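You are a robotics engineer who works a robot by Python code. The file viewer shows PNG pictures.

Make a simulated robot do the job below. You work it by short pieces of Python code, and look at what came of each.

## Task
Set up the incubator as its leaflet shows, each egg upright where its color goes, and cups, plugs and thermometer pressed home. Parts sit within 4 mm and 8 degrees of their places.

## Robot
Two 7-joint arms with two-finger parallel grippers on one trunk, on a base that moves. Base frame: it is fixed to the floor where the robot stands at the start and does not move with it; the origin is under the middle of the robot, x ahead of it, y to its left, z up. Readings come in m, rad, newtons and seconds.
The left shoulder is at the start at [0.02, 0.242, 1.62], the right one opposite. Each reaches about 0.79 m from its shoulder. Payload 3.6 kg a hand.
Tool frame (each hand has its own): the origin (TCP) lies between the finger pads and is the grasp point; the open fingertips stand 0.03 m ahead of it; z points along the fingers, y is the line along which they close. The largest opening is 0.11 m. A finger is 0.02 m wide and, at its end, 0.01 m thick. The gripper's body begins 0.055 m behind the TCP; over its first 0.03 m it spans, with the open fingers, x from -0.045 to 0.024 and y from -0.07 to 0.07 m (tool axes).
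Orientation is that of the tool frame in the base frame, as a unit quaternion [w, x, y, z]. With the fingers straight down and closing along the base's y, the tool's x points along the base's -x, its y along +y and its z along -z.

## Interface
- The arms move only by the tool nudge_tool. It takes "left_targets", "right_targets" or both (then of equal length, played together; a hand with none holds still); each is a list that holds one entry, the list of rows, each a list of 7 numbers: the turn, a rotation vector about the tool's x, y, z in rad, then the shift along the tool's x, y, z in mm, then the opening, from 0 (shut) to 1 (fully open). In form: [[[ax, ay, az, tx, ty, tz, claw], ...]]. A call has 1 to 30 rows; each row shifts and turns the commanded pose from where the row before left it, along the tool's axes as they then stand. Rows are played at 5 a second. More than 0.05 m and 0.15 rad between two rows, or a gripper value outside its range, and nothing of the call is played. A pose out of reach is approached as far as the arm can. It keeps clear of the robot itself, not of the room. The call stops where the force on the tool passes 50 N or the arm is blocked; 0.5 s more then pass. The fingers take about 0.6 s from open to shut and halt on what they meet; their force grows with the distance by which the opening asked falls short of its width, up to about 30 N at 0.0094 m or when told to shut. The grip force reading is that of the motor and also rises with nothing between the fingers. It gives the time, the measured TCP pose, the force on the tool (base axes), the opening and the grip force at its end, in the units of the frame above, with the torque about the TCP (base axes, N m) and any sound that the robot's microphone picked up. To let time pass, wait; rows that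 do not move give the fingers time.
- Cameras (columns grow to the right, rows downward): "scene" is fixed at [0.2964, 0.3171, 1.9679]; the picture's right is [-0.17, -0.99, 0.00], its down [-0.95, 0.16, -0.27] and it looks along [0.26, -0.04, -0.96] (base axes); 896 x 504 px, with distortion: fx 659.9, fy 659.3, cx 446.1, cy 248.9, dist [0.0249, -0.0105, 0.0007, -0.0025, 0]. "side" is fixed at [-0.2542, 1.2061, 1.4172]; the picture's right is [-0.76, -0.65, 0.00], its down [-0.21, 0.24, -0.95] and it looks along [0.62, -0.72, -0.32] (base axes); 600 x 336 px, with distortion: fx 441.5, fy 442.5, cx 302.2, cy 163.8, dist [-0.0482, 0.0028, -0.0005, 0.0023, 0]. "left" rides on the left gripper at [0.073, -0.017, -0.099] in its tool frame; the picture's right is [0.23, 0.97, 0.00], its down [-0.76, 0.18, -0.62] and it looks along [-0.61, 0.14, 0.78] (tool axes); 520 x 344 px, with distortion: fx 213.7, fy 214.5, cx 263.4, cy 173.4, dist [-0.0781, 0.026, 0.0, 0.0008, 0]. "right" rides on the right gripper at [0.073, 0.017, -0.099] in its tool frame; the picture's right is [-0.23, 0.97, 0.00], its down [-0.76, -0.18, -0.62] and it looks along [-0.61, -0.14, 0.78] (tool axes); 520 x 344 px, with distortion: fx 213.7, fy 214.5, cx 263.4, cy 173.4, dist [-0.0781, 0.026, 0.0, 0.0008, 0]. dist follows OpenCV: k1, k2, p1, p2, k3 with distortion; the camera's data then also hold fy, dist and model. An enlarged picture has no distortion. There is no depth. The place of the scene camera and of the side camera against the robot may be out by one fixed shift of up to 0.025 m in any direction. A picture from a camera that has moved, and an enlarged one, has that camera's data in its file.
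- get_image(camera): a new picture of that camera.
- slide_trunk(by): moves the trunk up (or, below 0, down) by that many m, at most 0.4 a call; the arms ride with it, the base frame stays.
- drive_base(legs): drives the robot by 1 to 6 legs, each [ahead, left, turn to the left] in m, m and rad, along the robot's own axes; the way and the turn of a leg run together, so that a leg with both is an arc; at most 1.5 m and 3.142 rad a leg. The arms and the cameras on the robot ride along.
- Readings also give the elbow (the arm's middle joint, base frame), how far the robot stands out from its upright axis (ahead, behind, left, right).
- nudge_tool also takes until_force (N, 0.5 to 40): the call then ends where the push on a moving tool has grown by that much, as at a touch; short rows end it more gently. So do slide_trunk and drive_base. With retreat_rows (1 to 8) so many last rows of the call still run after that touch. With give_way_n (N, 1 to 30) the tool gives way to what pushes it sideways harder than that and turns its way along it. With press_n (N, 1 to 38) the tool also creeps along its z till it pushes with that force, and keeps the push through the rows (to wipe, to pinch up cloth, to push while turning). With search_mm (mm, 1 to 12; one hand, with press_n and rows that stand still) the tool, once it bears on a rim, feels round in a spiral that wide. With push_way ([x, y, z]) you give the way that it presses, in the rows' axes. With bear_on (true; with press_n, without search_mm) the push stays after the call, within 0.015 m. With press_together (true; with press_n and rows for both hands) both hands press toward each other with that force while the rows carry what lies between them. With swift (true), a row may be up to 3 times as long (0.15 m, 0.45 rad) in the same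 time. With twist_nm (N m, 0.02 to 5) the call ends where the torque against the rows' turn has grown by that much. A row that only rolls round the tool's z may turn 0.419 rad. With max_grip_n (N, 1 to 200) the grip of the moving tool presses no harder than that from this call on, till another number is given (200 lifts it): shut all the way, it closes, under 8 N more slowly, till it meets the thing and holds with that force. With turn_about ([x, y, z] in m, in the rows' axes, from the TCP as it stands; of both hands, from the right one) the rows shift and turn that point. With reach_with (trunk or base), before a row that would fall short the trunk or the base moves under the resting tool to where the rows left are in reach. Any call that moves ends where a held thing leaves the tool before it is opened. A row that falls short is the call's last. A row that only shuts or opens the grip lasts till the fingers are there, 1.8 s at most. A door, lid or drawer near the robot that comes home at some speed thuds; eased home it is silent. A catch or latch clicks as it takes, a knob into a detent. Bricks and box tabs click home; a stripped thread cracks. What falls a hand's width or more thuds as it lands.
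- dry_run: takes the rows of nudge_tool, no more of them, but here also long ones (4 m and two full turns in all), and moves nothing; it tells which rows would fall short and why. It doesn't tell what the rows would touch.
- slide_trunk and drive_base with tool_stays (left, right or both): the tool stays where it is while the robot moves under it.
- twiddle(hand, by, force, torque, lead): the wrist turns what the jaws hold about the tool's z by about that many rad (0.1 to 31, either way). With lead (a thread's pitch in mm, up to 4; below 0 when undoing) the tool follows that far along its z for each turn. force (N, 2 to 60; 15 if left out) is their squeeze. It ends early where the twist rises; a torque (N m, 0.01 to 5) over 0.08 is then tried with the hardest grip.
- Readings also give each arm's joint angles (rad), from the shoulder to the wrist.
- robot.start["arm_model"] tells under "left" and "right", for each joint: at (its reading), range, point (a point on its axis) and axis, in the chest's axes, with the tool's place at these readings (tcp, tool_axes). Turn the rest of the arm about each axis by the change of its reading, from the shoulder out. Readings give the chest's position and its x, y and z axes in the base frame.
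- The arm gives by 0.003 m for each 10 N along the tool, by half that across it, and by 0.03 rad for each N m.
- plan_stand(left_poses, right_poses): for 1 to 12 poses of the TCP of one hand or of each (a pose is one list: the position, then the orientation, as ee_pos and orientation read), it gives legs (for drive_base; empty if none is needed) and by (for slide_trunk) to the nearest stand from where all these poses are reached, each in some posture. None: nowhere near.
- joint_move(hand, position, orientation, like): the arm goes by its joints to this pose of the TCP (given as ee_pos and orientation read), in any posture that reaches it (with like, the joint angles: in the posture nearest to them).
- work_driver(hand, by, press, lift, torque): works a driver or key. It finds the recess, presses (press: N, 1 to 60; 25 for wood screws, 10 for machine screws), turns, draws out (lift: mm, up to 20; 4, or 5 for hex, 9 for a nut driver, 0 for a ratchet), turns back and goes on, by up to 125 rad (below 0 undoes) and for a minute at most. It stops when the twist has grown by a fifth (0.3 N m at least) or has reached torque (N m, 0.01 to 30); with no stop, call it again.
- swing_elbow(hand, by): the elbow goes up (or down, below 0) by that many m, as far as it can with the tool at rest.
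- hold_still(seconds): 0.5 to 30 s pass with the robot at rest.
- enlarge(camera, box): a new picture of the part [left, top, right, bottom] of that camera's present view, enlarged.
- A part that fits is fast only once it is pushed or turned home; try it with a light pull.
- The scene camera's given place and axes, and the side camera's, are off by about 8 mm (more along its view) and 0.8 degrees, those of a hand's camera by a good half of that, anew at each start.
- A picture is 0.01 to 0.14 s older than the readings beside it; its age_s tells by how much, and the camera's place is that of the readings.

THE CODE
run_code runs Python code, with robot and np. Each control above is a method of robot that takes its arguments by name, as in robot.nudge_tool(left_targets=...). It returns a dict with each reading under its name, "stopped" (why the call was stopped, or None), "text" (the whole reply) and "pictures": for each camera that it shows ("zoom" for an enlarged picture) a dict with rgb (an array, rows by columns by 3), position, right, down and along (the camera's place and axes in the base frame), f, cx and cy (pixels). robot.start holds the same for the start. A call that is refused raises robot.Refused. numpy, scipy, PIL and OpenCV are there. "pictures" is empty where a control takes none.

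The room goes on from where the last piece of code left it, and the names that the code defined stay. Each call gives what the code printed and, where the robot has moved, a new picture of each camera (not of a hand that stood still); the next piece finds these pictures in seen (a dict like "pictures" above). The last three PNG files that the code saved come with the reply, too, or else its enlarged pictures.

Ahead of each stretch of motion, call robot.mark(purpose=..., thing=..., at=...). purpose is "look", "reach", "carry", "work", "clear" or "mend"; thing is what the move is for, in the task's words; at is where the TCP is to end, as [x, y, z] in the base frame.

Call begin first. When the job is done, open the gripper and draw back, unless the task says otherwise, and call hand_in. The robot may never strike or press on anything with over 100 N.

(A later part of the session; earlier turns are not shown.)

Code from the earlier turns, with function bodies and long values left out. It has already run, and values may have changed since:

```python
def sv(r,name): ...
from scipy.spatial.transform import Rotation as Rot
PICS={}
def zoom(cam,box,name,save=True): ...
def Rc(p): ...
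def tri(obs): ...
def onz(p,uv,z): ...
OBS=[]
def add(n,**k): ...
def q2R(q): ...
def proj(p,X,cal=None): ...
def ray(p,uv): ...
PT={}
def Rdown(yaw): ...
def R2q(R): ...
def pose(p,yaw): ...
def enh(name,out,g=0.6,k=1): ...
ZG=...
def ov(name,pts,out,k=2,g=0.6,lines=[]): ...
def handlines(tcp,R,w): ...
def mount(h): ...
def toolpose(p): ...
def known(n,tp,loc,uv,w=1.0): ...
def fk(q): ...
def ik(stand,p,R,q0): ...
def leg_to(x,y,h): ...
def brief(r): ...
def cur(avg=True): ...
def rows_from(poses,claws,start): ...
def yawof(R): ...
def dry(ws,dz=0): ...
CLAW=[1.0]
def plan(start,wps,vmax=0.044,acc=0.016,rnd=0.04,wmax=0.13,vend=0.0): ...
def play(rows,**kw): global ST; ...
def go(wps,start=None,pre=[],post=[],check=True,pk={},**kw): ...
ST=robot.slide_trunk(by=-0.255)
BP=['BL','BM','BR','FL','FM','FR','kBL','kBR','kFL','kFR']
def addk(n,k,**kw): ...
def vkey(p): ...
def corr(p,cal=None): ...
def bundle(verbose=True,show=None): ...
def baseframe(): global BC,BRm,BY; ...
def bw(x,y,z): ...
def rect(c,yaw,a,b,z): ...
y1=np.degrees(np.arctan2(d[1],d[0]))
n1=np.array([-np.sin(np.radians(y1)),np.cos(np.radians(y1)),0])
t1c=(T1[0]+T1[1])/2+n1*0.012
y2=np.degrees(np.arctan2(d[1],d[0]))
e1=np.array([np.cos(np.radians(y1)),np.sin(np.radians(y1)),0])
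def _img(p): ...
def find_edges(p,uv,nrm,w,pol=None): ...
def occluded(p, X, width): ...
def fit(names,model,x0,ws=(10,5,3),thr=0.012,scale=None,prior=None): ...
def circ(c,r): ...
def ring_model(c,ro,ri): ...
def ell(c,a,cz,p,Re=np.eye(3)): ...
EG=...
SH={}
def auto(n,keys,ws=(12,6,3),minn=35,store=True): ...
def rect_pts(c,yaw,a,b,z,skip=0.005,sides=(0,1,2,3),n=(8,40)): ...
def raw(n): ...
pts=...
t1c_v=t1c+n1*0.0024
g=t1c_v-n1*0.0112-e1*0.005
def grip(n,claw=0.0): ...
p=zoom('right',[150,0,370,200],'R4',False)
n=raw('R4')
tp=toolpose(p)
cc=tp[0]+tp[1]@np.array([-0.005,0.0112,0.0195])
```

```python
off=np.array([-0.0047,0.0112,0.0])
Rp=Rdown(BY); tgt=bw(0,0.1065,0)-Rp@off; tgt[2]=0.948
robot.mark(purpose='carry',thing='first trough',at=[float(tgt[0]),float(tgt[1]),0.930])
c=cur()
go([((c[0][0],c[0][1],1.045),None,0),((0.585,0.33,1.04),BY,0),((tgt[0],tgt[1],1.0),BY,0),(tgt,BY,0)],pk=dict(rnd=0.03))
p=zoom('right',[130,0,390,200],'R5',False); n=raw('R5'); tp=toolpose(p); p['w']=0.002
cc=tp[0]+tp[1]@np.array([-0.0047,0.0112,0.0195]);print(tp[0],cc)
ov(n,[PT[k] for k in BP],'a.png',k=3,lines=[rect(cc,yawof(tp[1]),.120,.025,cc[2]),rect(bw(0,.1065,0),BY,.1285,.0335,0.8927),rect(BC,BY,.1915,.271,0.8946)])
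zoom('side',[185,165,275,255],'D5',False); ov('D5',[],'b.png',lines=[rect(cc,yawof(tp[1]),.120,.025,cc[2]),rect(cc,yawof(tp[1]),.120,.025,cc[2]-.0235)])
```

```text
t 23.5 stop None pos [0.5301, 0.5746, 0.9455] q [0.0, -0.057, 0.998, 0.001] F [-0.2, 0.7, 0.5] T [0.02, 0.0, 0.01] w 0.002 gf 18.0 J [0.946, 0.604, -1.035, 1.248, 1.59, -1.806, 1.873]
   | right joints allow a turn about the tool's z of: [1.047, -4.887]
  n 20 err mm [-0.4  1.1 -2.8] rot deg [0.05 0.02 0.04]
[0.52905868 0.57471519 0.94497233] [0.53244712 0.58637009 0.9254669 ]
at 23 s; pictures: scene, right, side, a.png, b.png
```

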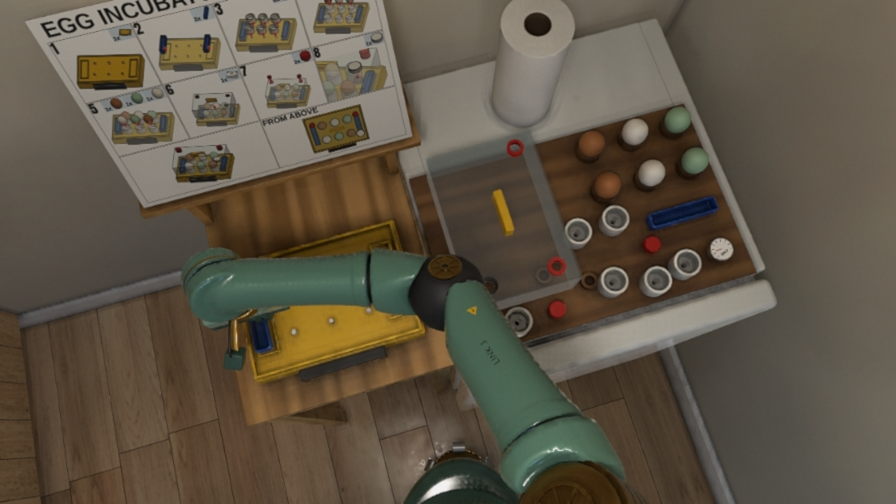

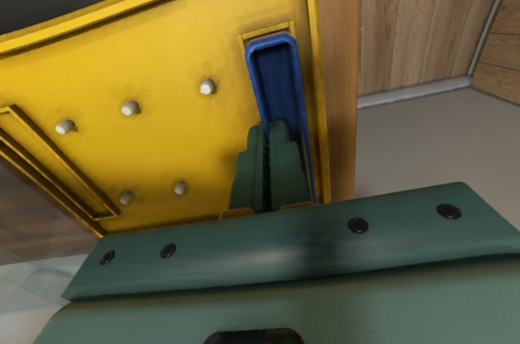

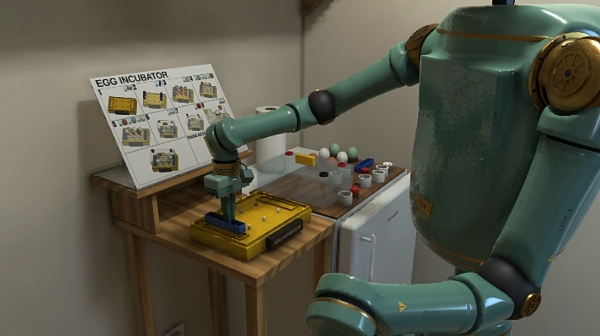

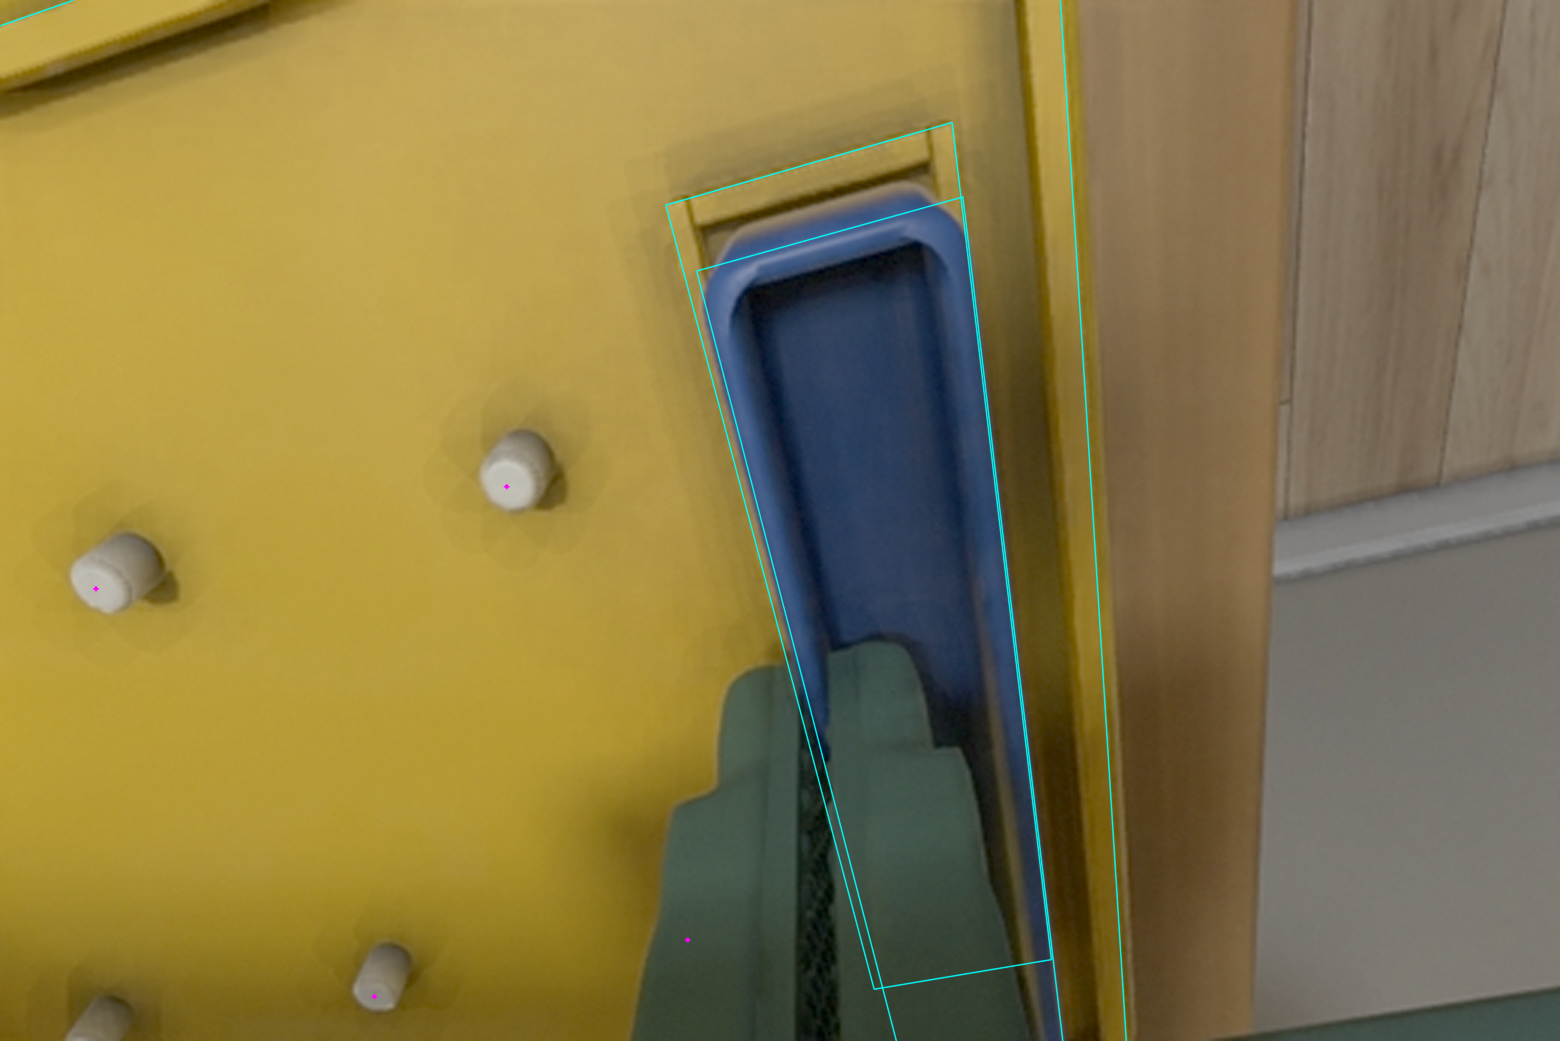

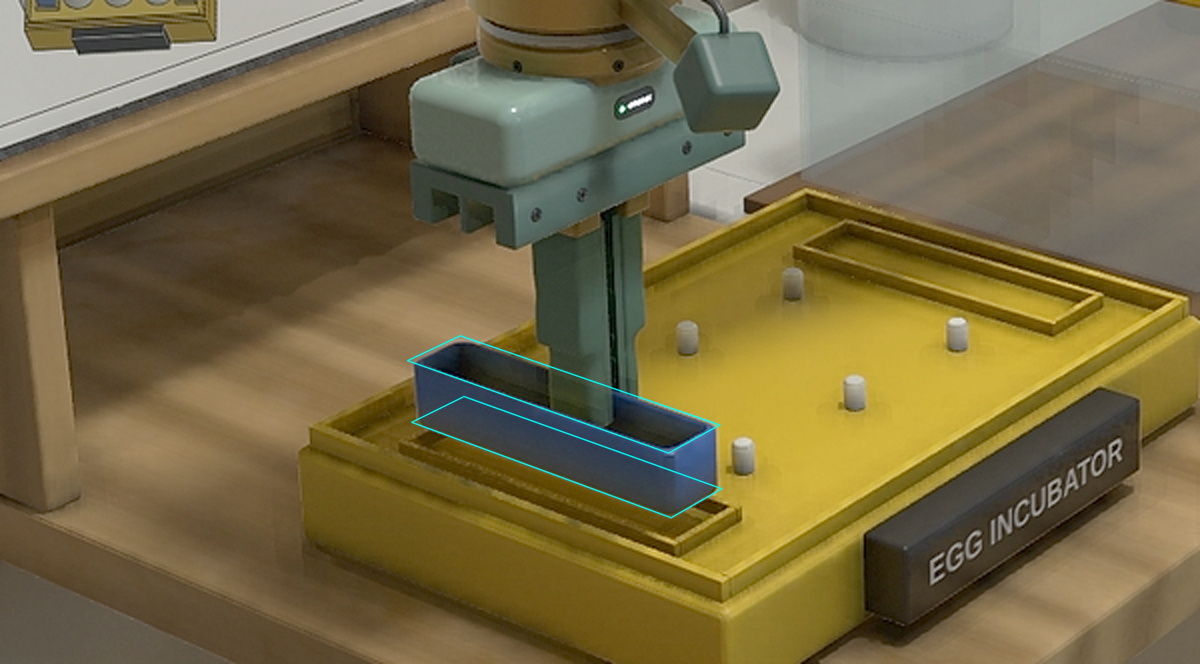

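```python
addk('R5',3,FL=(509,484),FM=(98,586),BM=(375,994),LnL=(952,122),LnR=(668,204))
tgt=bw(-0.0002,0.1067,0)-Rp@off
go([((tgt[0],tgt[1],0.940),BY,0),((tgt[0],tgt[1],0.926),BY,0)],start=tp,until_force=4,pk=dict(vmax=0.005))
c=cur();print(c[0])
zoom('side',[185,185,275,255],'D6'); zoom('right',[180,0,360,130],'R6')
```

```text
t 24.9 stop stopped in row 4 (right hand): the force on the tool changed by as much as was asked; the commanded pose now lies on the row's line, as far along as the tool got pos [0.5302, 0.5725, 0.9332] q [0.0, -0.056, 0.998, 0.001] F [-0.4, 0.8, 1.2] T [-0.01, -0.04, 0.04] w 0.002 gf 18.8 J [0.93, 0.59, -1.033, 1.211, 1.562, -1.772, 1.838]
   | right joints allow a turn about the tool's z of: [1.047, -4.712]
   | stopped in row 4 (right hand): the force on the tool changed by as much as was asked; the commanded pose now lies on the row's line, as far along as the tool got
  n 4 err mm [ 0.8 -0.4  7.1] rot deg [ 0.06 -0.01 -0.02]
[0.53052334 0.57331772 0.93311839]
at 25 s; pictures: scene, right, side, D6.png, R6.png
```

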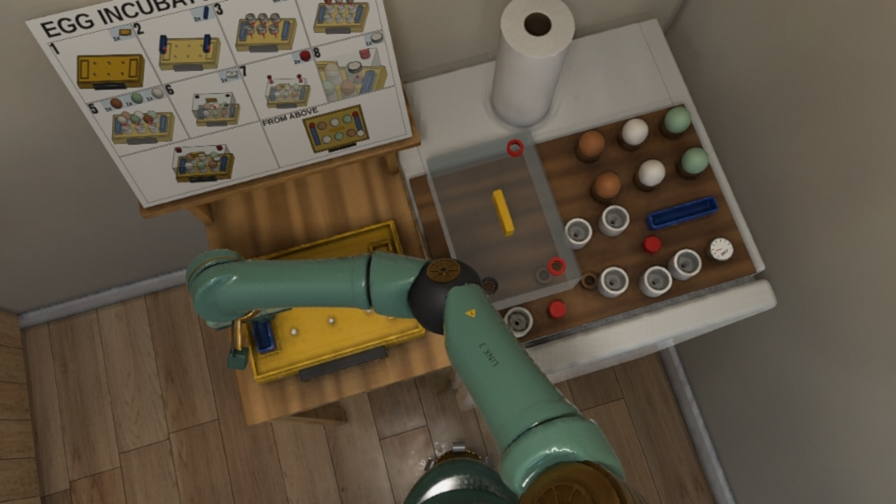

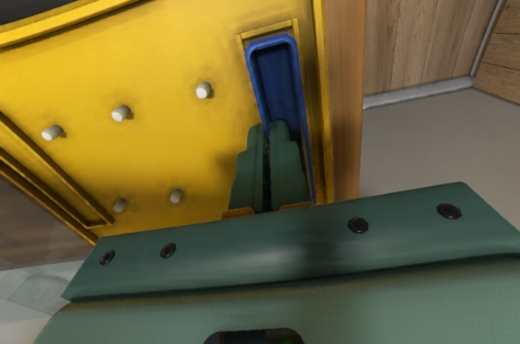

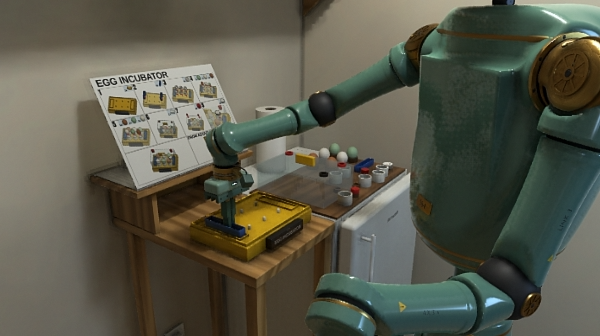

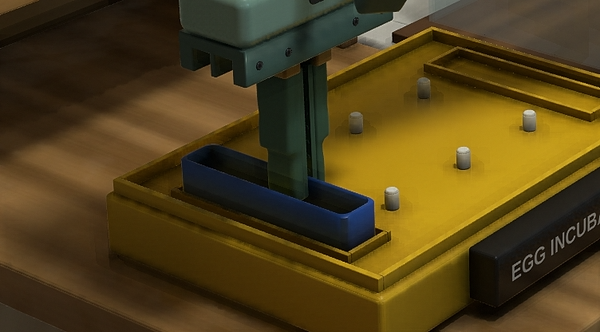

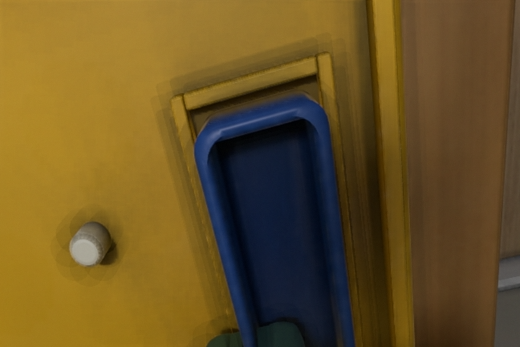

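```python
zoom('side',[197,205,257,245],'D6',False); zoom('right',[228,10,318,70],'R6',False); n=raw('R6'); tp=toolpose(PICS[n])
cc=tp[0]+tp[1]@np.array([-0.0047,0.0112,0.0195]);print(tp[0],cc,(cc[:2]-BC)@BRm)
enh('D6','a.png',k=2)
ov(n,[],'b.png',lines=[rect(cc,yawof(tp[1]),.120,.025,cc[2]),rect(cc,yawof(tp[1]),.120,.025,cc[2]-.0235),rect(bw(0,.1065,0),BY,.1285,.0335,0.8927),rect(bw(0,.1065,0),BY,.1225,.0275,0.8927)])
ov('D6',[],'c.png',lines=[rect(cc,yawof(tp[1]),.120,.025,cc[2]),rect(cc,yawof(tp[1]),.120,.025,cc[2]-.0235),rect(bw(0,.1065,0),BY,.1285,.0335,0.8927)])
```

```text
[0.53084668 0.57413544 0.93303678] [0.53425454 0.58579609 0.91353817] [0.00096247 0.10701784]
at 25 s; pictures: a.png, b.png, c.png
```

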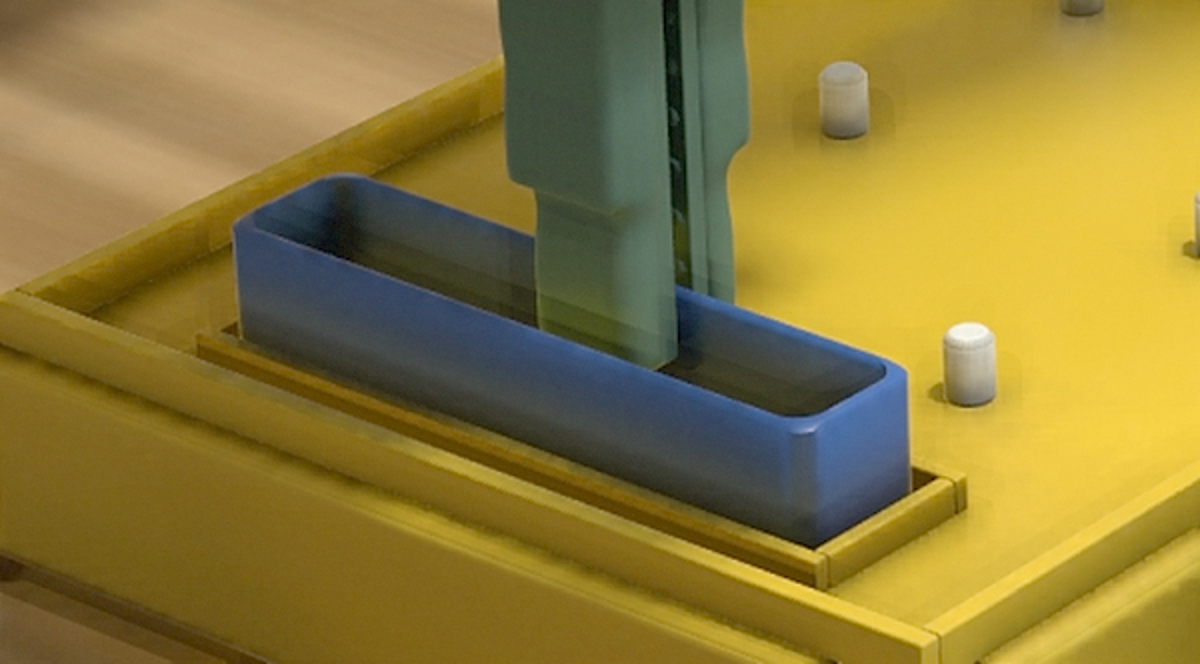

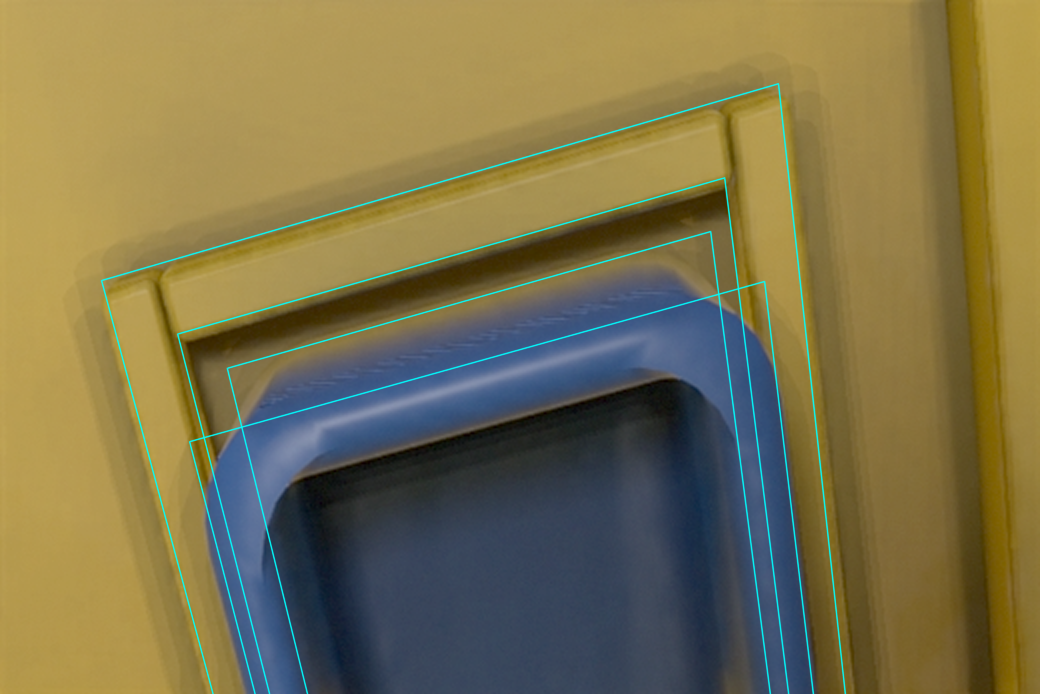

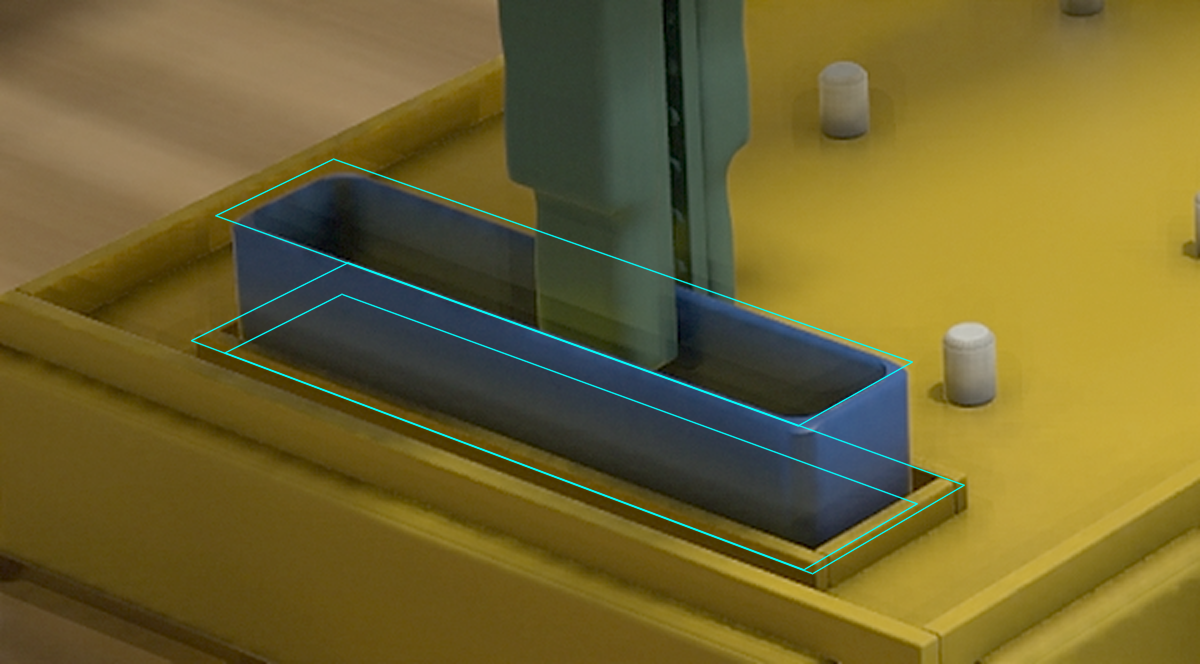

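```python
c=cur()
robot.mark(purpose='clear',thing='first trough',at=[float(c[0][0]),float(c[0][1]),0.975])
play([[0,0,0,0,0,0,0.085],[0,0,0,0,0,-8,0.085],[0,0,0,0,0,-20,0.085]])
t2c=np.mean([PT[k] for k in('t2a','t2b','t2c','t2d')],0)
robot.mark(purpose='reach',thing='second trough',at=[float(t2c[0]),float(t2c[1]),0.899])
c=cur()
go([((c[0][0]+0.005,c[0][1]-0.06,1.025),10,0.15),((0.565,0.15,1.035),60,0.38),((t2c[0],t2c[1],1.01),y2,0.38),((t2c[0],t2c[1],0.945),y2,0.38)])
p=zoom('right',[130,0,400,200],'R7',False); n=raw('R7'); tp=toolpose(p); p['w']=0.042
ov(n,[],'a.png',k=3,lines=[rect(t2c,y2,.120,.025,0.881),rect(t2c,y2,.115,.020,0.881)])
zoom('scene',[215,210,435,390],'S7',False); enh('S7','b.png',k=1)
```

```text
t 26.1 stop None pos [0.5316, 0.5735, 0.9618] q [0.0, -0.057, 0.998, 0.001] F [-0.3, -0.1, 0.4] T [0.0, -0.06, -0.02] w 0.0101 gf 0.0 J [0.967, 0.621, -1.031, 1.279, 1.628, -1.852, 1.906]
   | right joints allow a turn about the tool's z of: [1.047, -4.887]
t 30.9 stop None pos [0.5843, -0.1361, 0.9476] q [0.003, 0.743, -0.669, 0.0] F [0.4, 0.8, 0.1] T [0.02, -0.01, 0.0] w 0.0413 gf 0.1 J [1.527, 1.941, -2.44, 1.005, 2.501, -0.976, -1.726]
   | right joints allow a turn about the tool's z of: [4.887, -1.571]
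  n 21 err mm [-5.3 -1.5  2.3] rot deg [-0.32  0.23 -0.31]
at 31 s; pictures: scene, right, side, a.png, b.png
```

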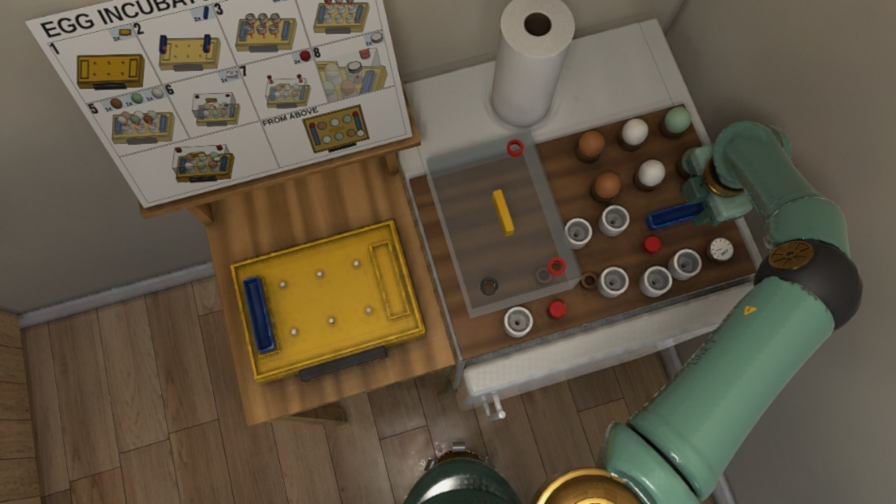

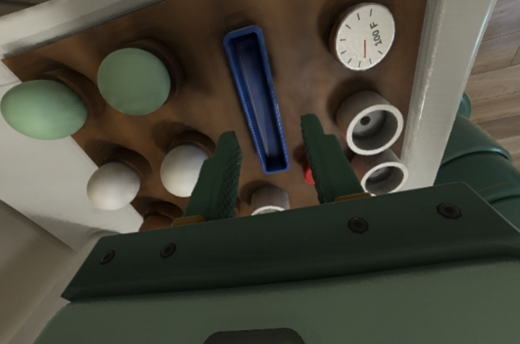

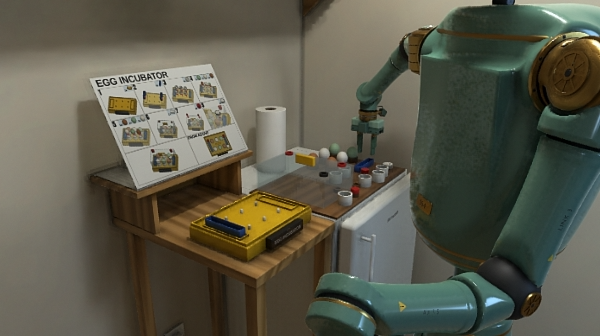

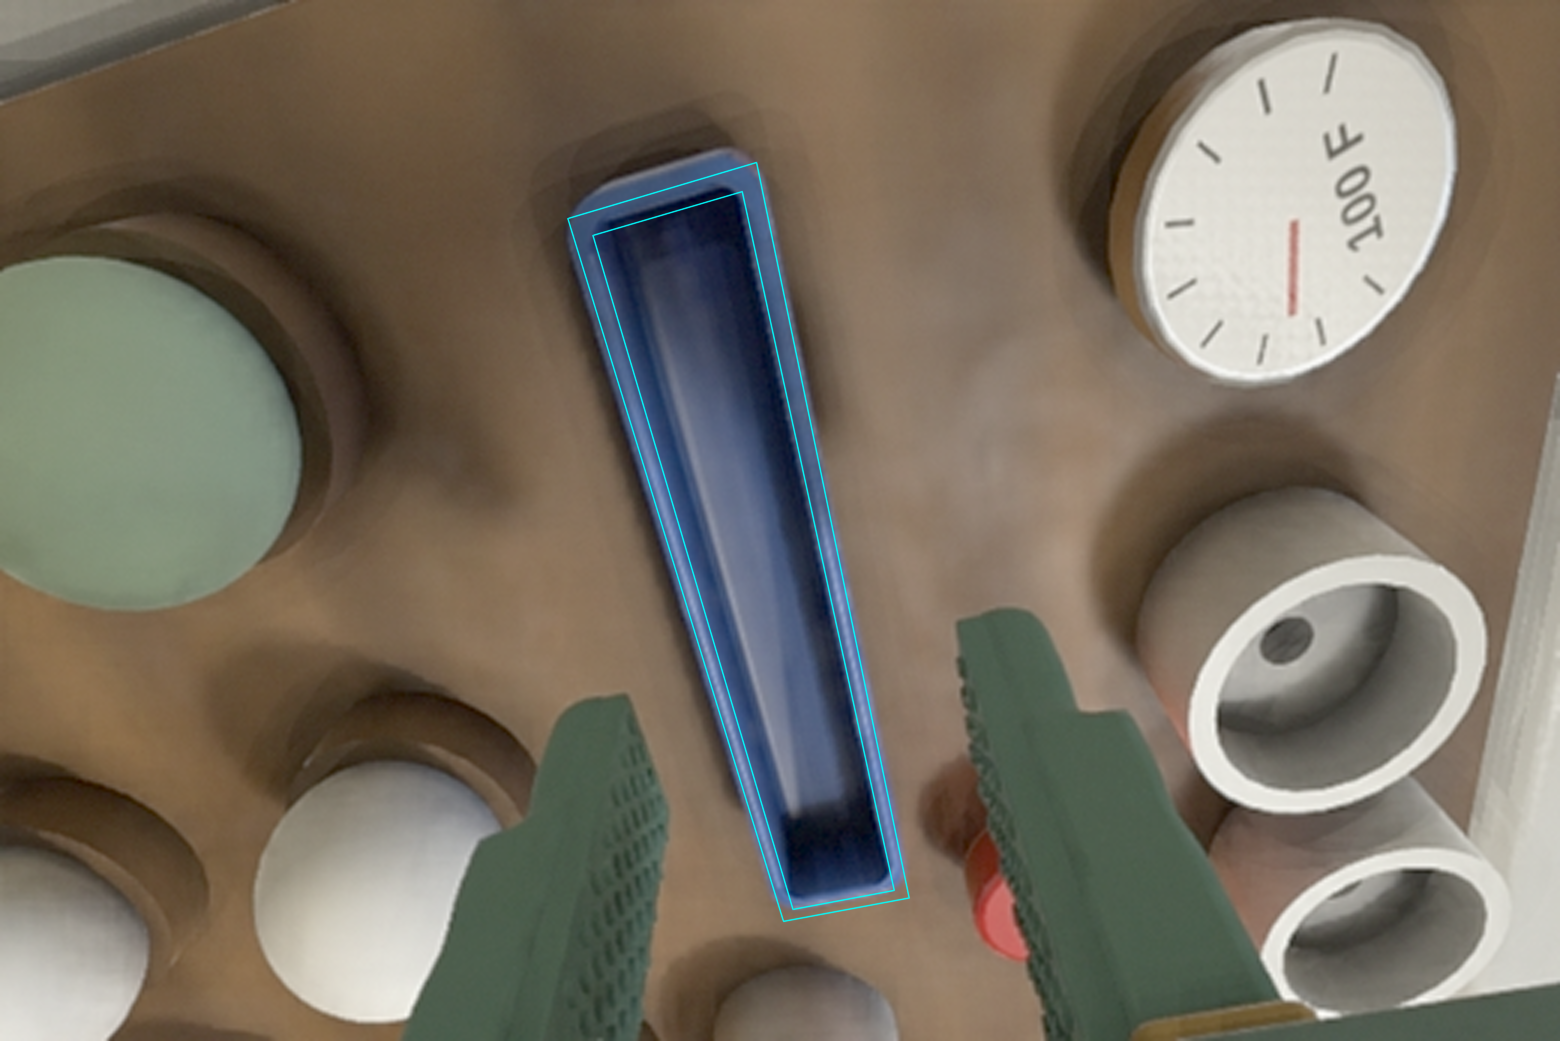

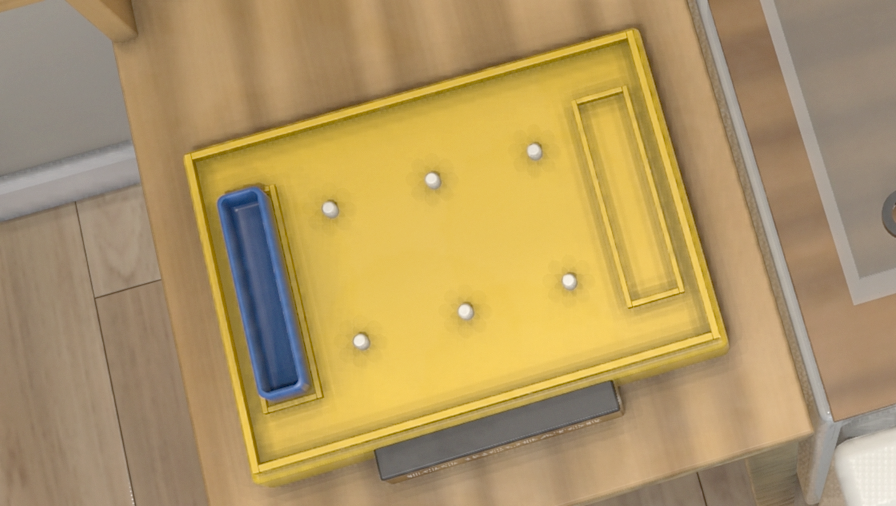

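```python
p=zoom('right',[0,20,260,230],'R7e',False);p['w']=0.042
auto('R7e',['eG1','eG2','eW1','eW2']);auto('R7',['c4','c3'])
p=zoom('right',[300,0,440,200],'R7f',False);p['w']=0.042
s=bundle(show=['BL','FR','c1','c4','eG1','t2a','t2b','t2c','t2d','th']);baseframe()
t2c=np.mean([PT[k] for k in('t2a','t2b','t2c','t2d')],0)
pp=PICS['R7_'];pts=[onz(pp,(np.array(uv)+.5)/3-.5,0.8815) for uv in[(665,207),(840,897),(600,330),(790,310),(755,820),(895,810)]]
e2=np.array([np.cos(np.radians(y2)),np.sin(np.radians(y2)),0]);n2=np.array([-e2[1],e2[0],0])
print([(float(((q-t2c)@e2*1000).round(1)),float(((q-t2c)@n2*1000).round(1))) for q in pts])
```

```text
R7e eG1 [-0.6 -0. ] (71, 80, 0.3) 
   R7e eG2 [ 0.1 -0.1] (92, 92, 0.02) 
   R7e eW1 [-0.5 -0.5] (67, 83, 0.26) 
   R7e eW2 [ 0.3 -0.2] (57, 57, 0.24) 
   R7 c4 [ 1.  -0.9] (164, 168, 0.21) 
   R7 c3 [ 1.1 -1.1] (81, 82, 0.02) 
scene [-8.9 -0.7 23.9] [0.04 0.12 0.42]
side [-0.5 12.2 -6.7] [-0.14 -0.16 -0.71]
left [-4.  -1.7 -3.8] [-0.19 -0.11 -0.47]
right [-3.4  1.8  7. ] [-0.3  -0.4  -0.01]
  view left [0.33 0.32 1.28] [-0.  -0.1  0.9 -0.1 -1.   0.4]
  view right [0.2  0.5  1.24] [ 0.1  0.   0.2 -0.6 -0.7 -0.1]
  view right [ 0.26 -0.07  1.24] [ 0.2  0.1  0.1  0.2 -0.8  0.3]
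  view right [0.45 0.58 1.04] [ 0.1 -0.   0.1 -0.1 -0.1  0. ]
  view right [0.46 0.38 1.15] [-0.3  0.1  0.1  0.5  0.4  0.4]
  view right [ 0.58 -0.21  1.05] [-0.2 -0.   0.3  0.3  0.2 -0.3]
  view right [0.62 0.07 1.04] [-0.  -0.7  0.3 -1.1 -0.1 -0.5]
rms 0.45467779065318875
  big D0eggs t2a [-2.6  0.1]
known [('R0fa', [-1.7, 0.5]), ('R0fa', [-1.4, 0.6]), ('R0fb', [1.9, -0.9]), ('R0fb', [2.4, -0.8]), ('L0fa', [-0.4, -1.1]), ('L0fa', [-1.9, -0.2]), ('L0fb', [1.6, -0.6]), ('L0fb', [0.3, 1.0]), ('D0hand', [-0.3, -0.3]), ('D0hand', [0.1, -0.6]), ('D0hand', [-0.1, -0.4]), ('D0hand', [0.4, -0.4]), ('D0handR', [0.6, -1.8]), ('D0handR', [0.2, -1.0]), ('D0handR', [-0.6, 0.2]), ('D0handR', [0.5, -0.8]), ('S0handR', [0.4, 1.7]), ('S0handR', [-0.0, -0.6]), ('D2hand', [-0.3, -0.7]), ('D2hand', [0.1, -1.6]), ('D2hand', [0.2, -0.8]), ('R2a', [-0.8, -0.4]), ('R2a', [0.5, -1.3])]
BL [0.5779 0.5444 0.8983]; FR [0.5123 0.4141 0.8983]; c1 [0.4545 0.1799 0.8887]; c4 [ 0.5017 -0.1148  0.8887]; eG1 [ 0.7547 -0.1669  0.8883]; t2a [ 0.596  -0.0734  0.8809]; t2b [ 0.5712 -0.0754  0.8809]; t2c [ 0.5847 -0.1958  0.8809]; t2d [ 0.6094 -0.1939  0.8808]; th [ 0.5157 -0.1798  0.8812]
base [0.5453 0.4795] 6.5 {'BL': [39.7, 60.8], 'BM': [39.8, 0.2], 'BR': [39.5, -61.1], 'FL': [-40.1, 61.0], 'FM': [-40.3, -0.1], 'FR': [-40.2, -61.2], 'kBL': [96.0, 135.7], 'kBR': [96.3, -135.8], 'kFL': [-95.5, 135.7], 'kFR': [-95.2, -135.1], 'LfL': [64.2, 123.4], 'LfR': [64.0, 90.0], 'LnL': [-64.1, 123.3], 'LnR': [-64.1, 89.9], 'RfL': [63.8, -89.3], 'RfR': [64.0, -122.5], 'RnL': [-64.4, -89.1], 'RnR': [-64.2, -122.6]}
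[(-58.2, 0.3), (56.5, -0.2), (-46.9, -12.5), (-43.2, 13.1), (35.4, -11.7), (39.2, 13.5)]
at 31 s; pictures: 110_zoom.png, 111_zoom.png
```

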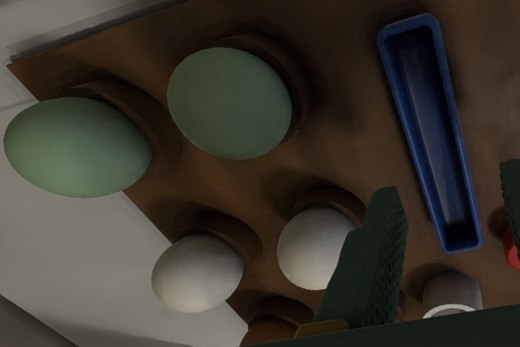

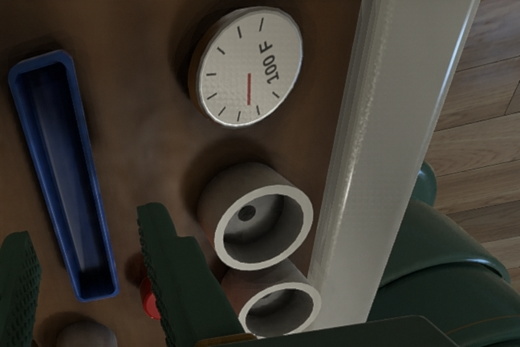

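```python
RC=[cur()[1]]
def play(rows,**kw):
    global ST
    ST=robot.nudge_tool(right_targets=[rows],**kw); CLAW[0]=rows[-1][6]; brief(ST)
    R=RC[0]
    for r in rows: R=R@Rot.from_rotvec(r[:3]).as_matrix()
    m=cur()[1]; d=Rot.from_matrix(m@R.T).as_rotvec()
    RC[0]=m if np.linalg.norm(d)>0.02 else Rot.from_rotvec(0.25*d).as_matrix()@R
    return ST
def here(): return cur()[0],RC[0]
def go(wps,start=None,pre=[],post=[],check=True,pk={},**kw):
    start=here() if start is None else (start[0],RC[0])
    poses,claws=plan(start,wps,**pk); rows=pre+rows_from(poses,claws,start)+post
    assert len(rows)<=30,len(rows)
    if check:
        t=robot.dry_run(right_targets=[rows])['text']
        if 'every row is in reach' not in t: print('DRY:',t); raise RuntimeError('not in reach')
    play(rows,**kw); c=cur(); print('  n',len(rows),'err mm',((c[0]-poses[-1][0])*1000).round(1),'rot deg',np.degrees(Rot.from_matrix(c[1]@poses[-1][1].T).as_rotvec()).round(2)); return ST
def brief(r):
    print('t',r['t'],'pos',r['right_ee_pos'],'F',r['right_contact_force'],'T',r['right_wrist_torque'],'w',r['right_grip_width'],'gf',r['right_grip_force'],'J',np.round(r['right_joint angles'],2).tolist())
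    for l in r['text'].split('\n'):
        if not l.startswith(('left_','right_','t:','trunk travel','robot x','stands out','chest ','right joints allow')): print('   |',l)
tp=toolpose(PICS['R7'])
g=t2c-e2*0.0008+n2*0.0005
go([((g[0],g[1],0.925),y2,0.38),((g[0],g[1],0.899),y2,0.38)],start=tp,pk=dict(vmax=0.02,acc=0.01))
grip(15)
p=zoom('right',[150,0,370,200],'R8',False); n=raw('R8'); tp=toolpose(p)
cc=tp[0]+tp[1]@np.array([0,0,0.018]);print(tp[0],cc)
ov(n,[],'a.png',k=2,lines=[rect(cc,yawof(tp[1]),.120,.025,cc[2]),rect(cc,yawof(tp[1]),.115,.020,cc[2])])
assert 0.02<ST['right_grip_width']<0.027
tgt=bw(0,-0.1062,0.947)
robot.mark(purpose='carry',thing='second trough',at=[float(tgt[0]),float(tgt[1]),0.932])
c=cur()
go([((c[0][0],c[0][1],0.985),None,0),((0.585,0.02,1.045),70,0),((0.565,0.30,1.04),BY+5,0),((tgt[0],tgt[1],1.01),BY,0),(tgt,BY,0)],pk=dict(rnd=0.035))
p=zoom('right',[130,0,390,200],'R9',False); n=raw('R9'); tp=toolpose(p)
cc=tp[0]+tp[1]@np.array([0,0,0.018]);print(tp[0],cc)
ov(n,[PT[k] for k in BP],'b.png',k=3,lines=[rect(cc,yawof(tp[1]),.120,.025,cc[2]),rect(cc,yawof(tp[1]),.115,.020,cc[2]),rect(bw(0,-.1062,0),BY,.1285,.0335,0.8927),rect(BC,BY,.1915,.271,0.8946)])
```

```text
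t 32.1 pos [0.5901, -0.1339, 0.8985] F [0.2, 0.5, 0.4] T [0.0, 0.02, 0.0] w 0.0413 gf 0.1 J [2.19, 2.09, -2.58, 0.8, 2.06, -1.2, -1.64]
  n 4 err mm [ 0.6  1.3 -0.2] rot deg [ 0.24 -0.5   0.25]
t 33.2 pos [0.5897, -0.1354, 0.8987] F [1.1, 0.0, -0.4] T [0.01, 0.0, -0.01] w 0.0251 gf 14.9 J [2.2, 2.09, -2.58, 0.79, 2.05, -1.2, -1.64]
[ 0.59135221 -0.1355131   0.89882647] [ 0.59146384 -0.13551981  0.88082682]
t 37.6 pos [0.5581, 0.3751, 0.9501] F [0.2, -0.2, -0.2] T [0.02, -0.01, 0.02] w 0.0251 gf 14.3 J [1.12, 1.26, -1.59, 1.73, 1.69, -1.31, 1.69]
  n 20 err mm [0.8 2.1 2.4] rot deg [ 0.18 -0.1   0.02]
[0.55825309 0.37693331 0.94878298] [0.5582818  0.37700963 0.93078316]
at 38 s; pictures: scene, right, side, a.png, b.png
```

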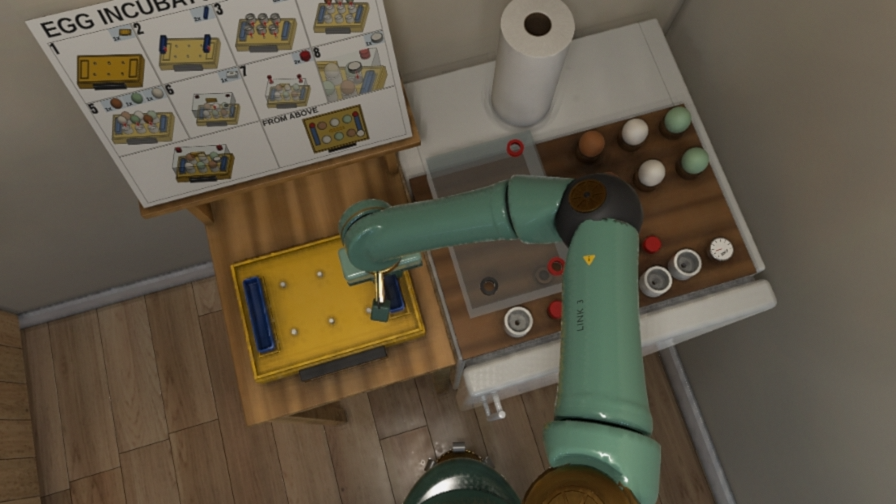

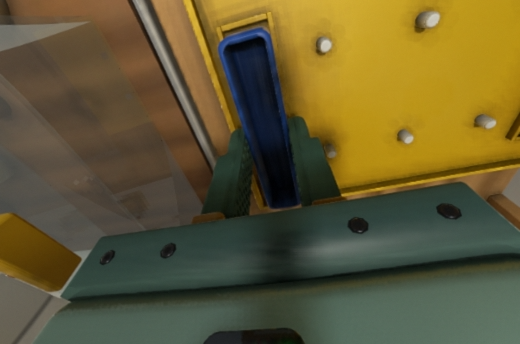

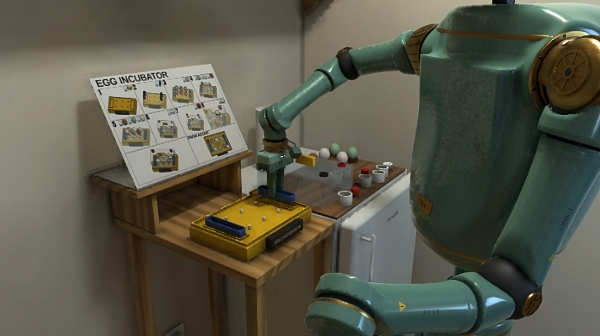

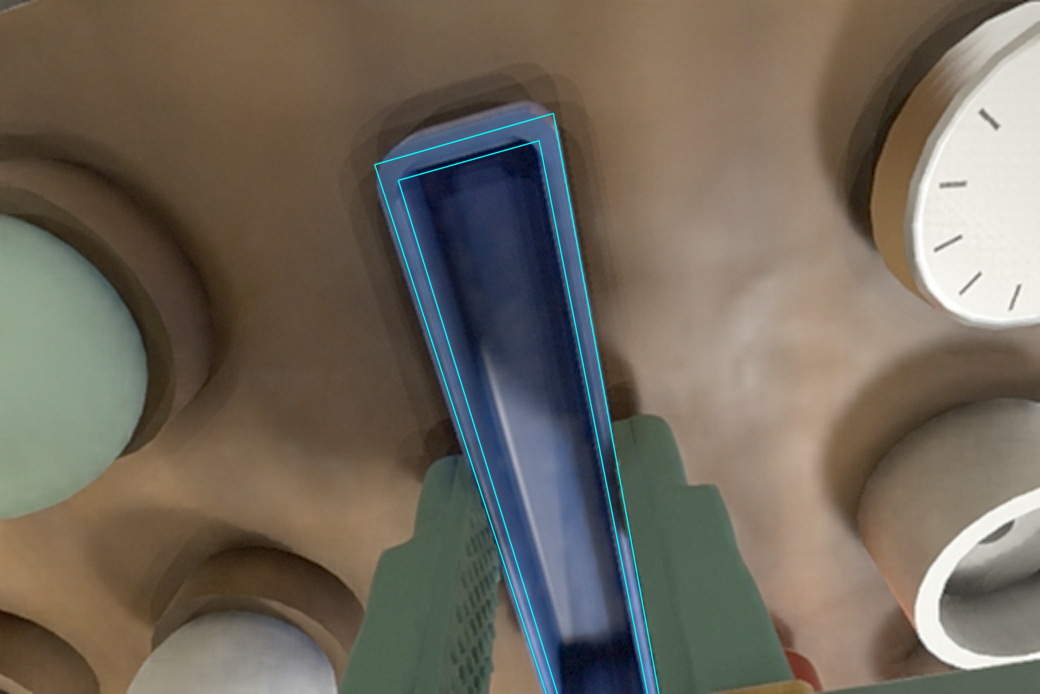

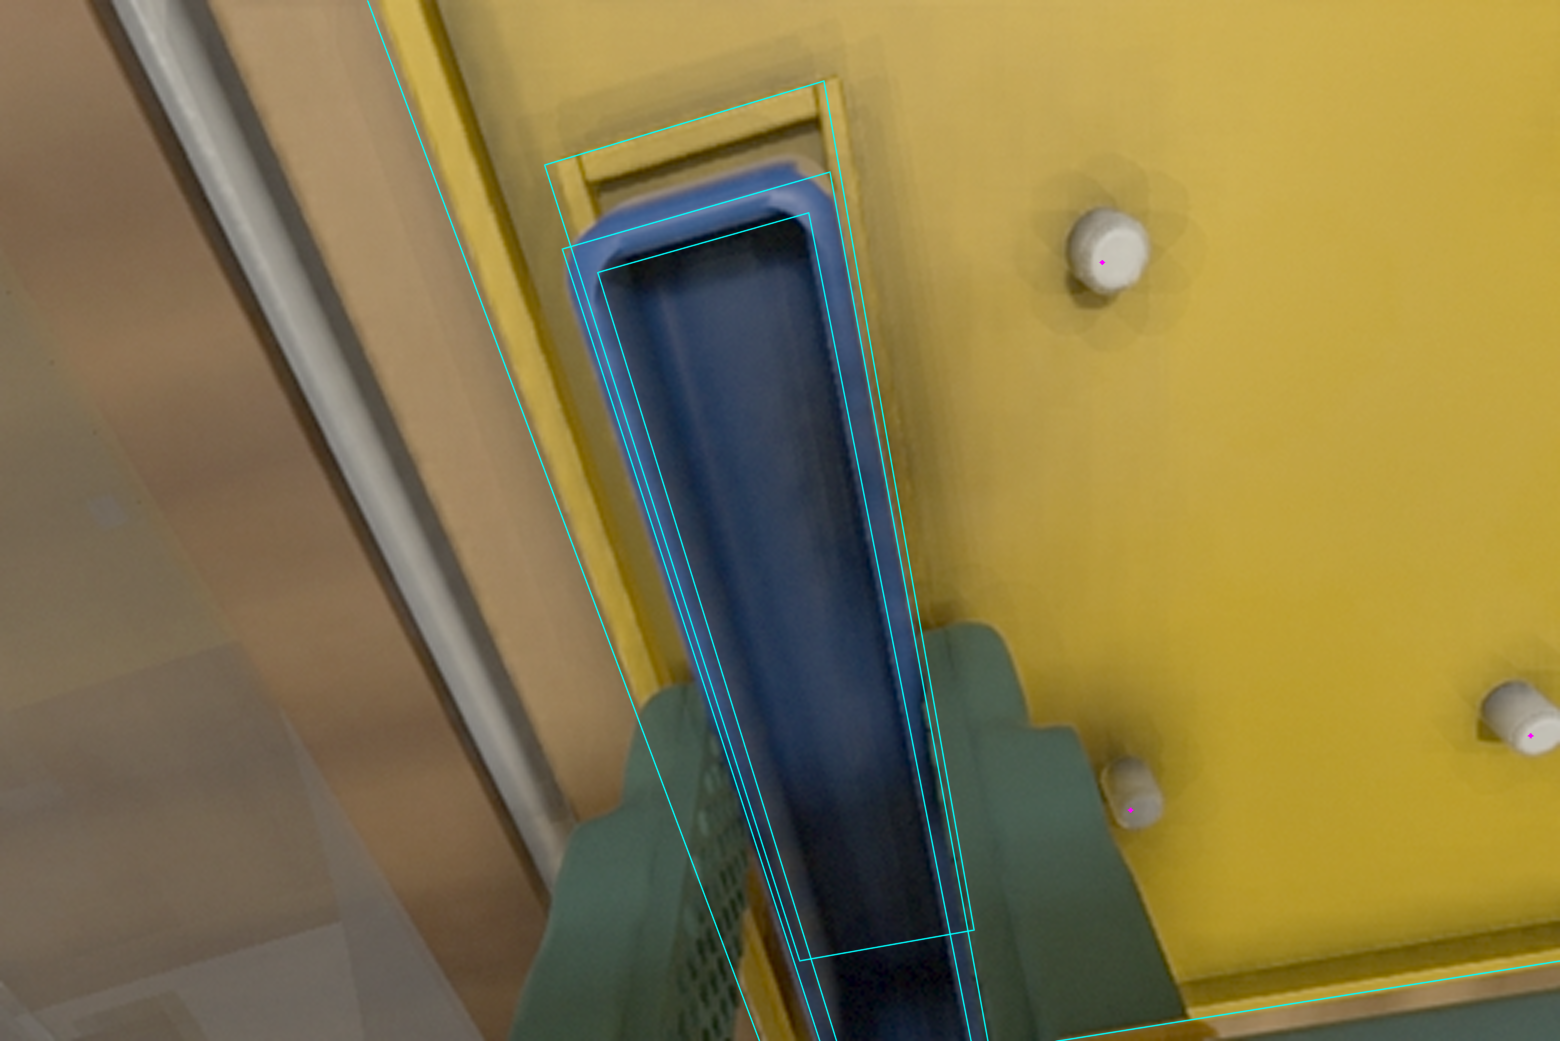

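```python
def voff(n,k,**obs):
    addk(n,k,**obs); pp=PICS[raw(n)]
    d=np.array([onz(pp,(np.array(uv)+.5)/k-.5,PT[f][2])-PT[f] for f,uv in obs.items()]); print('view offsets',(d[:,:2]*1000).round(1).tolist()); return d.mean(0)
d=voff('R9',3,RnR=(558,160),RnL=(838,76),FR=(1112,257),BR=(1139,806),BM=(1538,732))
tgt=bw(0,-0.1062,0)+d
go([((tgt[0],tgt[1],0.941),BY,0),((tgt[0],tgt[1],0.926),BY,0)],start=tp,until_force=4,pk=dict(vmax=0.005))
zoom('side',[245,180,315,225],'D10',False); enh('D10','a.png',k=1); zoom('right',[180,0,360,130],'R10')
```

```text
view offsets [[-0.2, 1.4], [-0.0, 1.3], [-0.4, 1.2], [-0.6, 1.4], [-0.5, 1.0]]
t 39.1 pos [0.5572, 0.3726, 0.9361] F [0.4, 0.3, -0.8] T [0.0, 0.01, -0.01] w 0.0251 gf 14.4 J [1.09, 1.24, -1.59, 1.71, 1.66, -1.27, 1.68]
   | stopped in row 5 (right hand): the force on the tool changed by as much as was asked; the commanded pose now lies on the row's line, as far along as the tool got
  n 5 err mm [ 0.5 -1.9  9.6] rot deg [ 0.08 -0.12 -0.  ]
at 39 s; pictures: scene, right, side, a.png, R10.png
```

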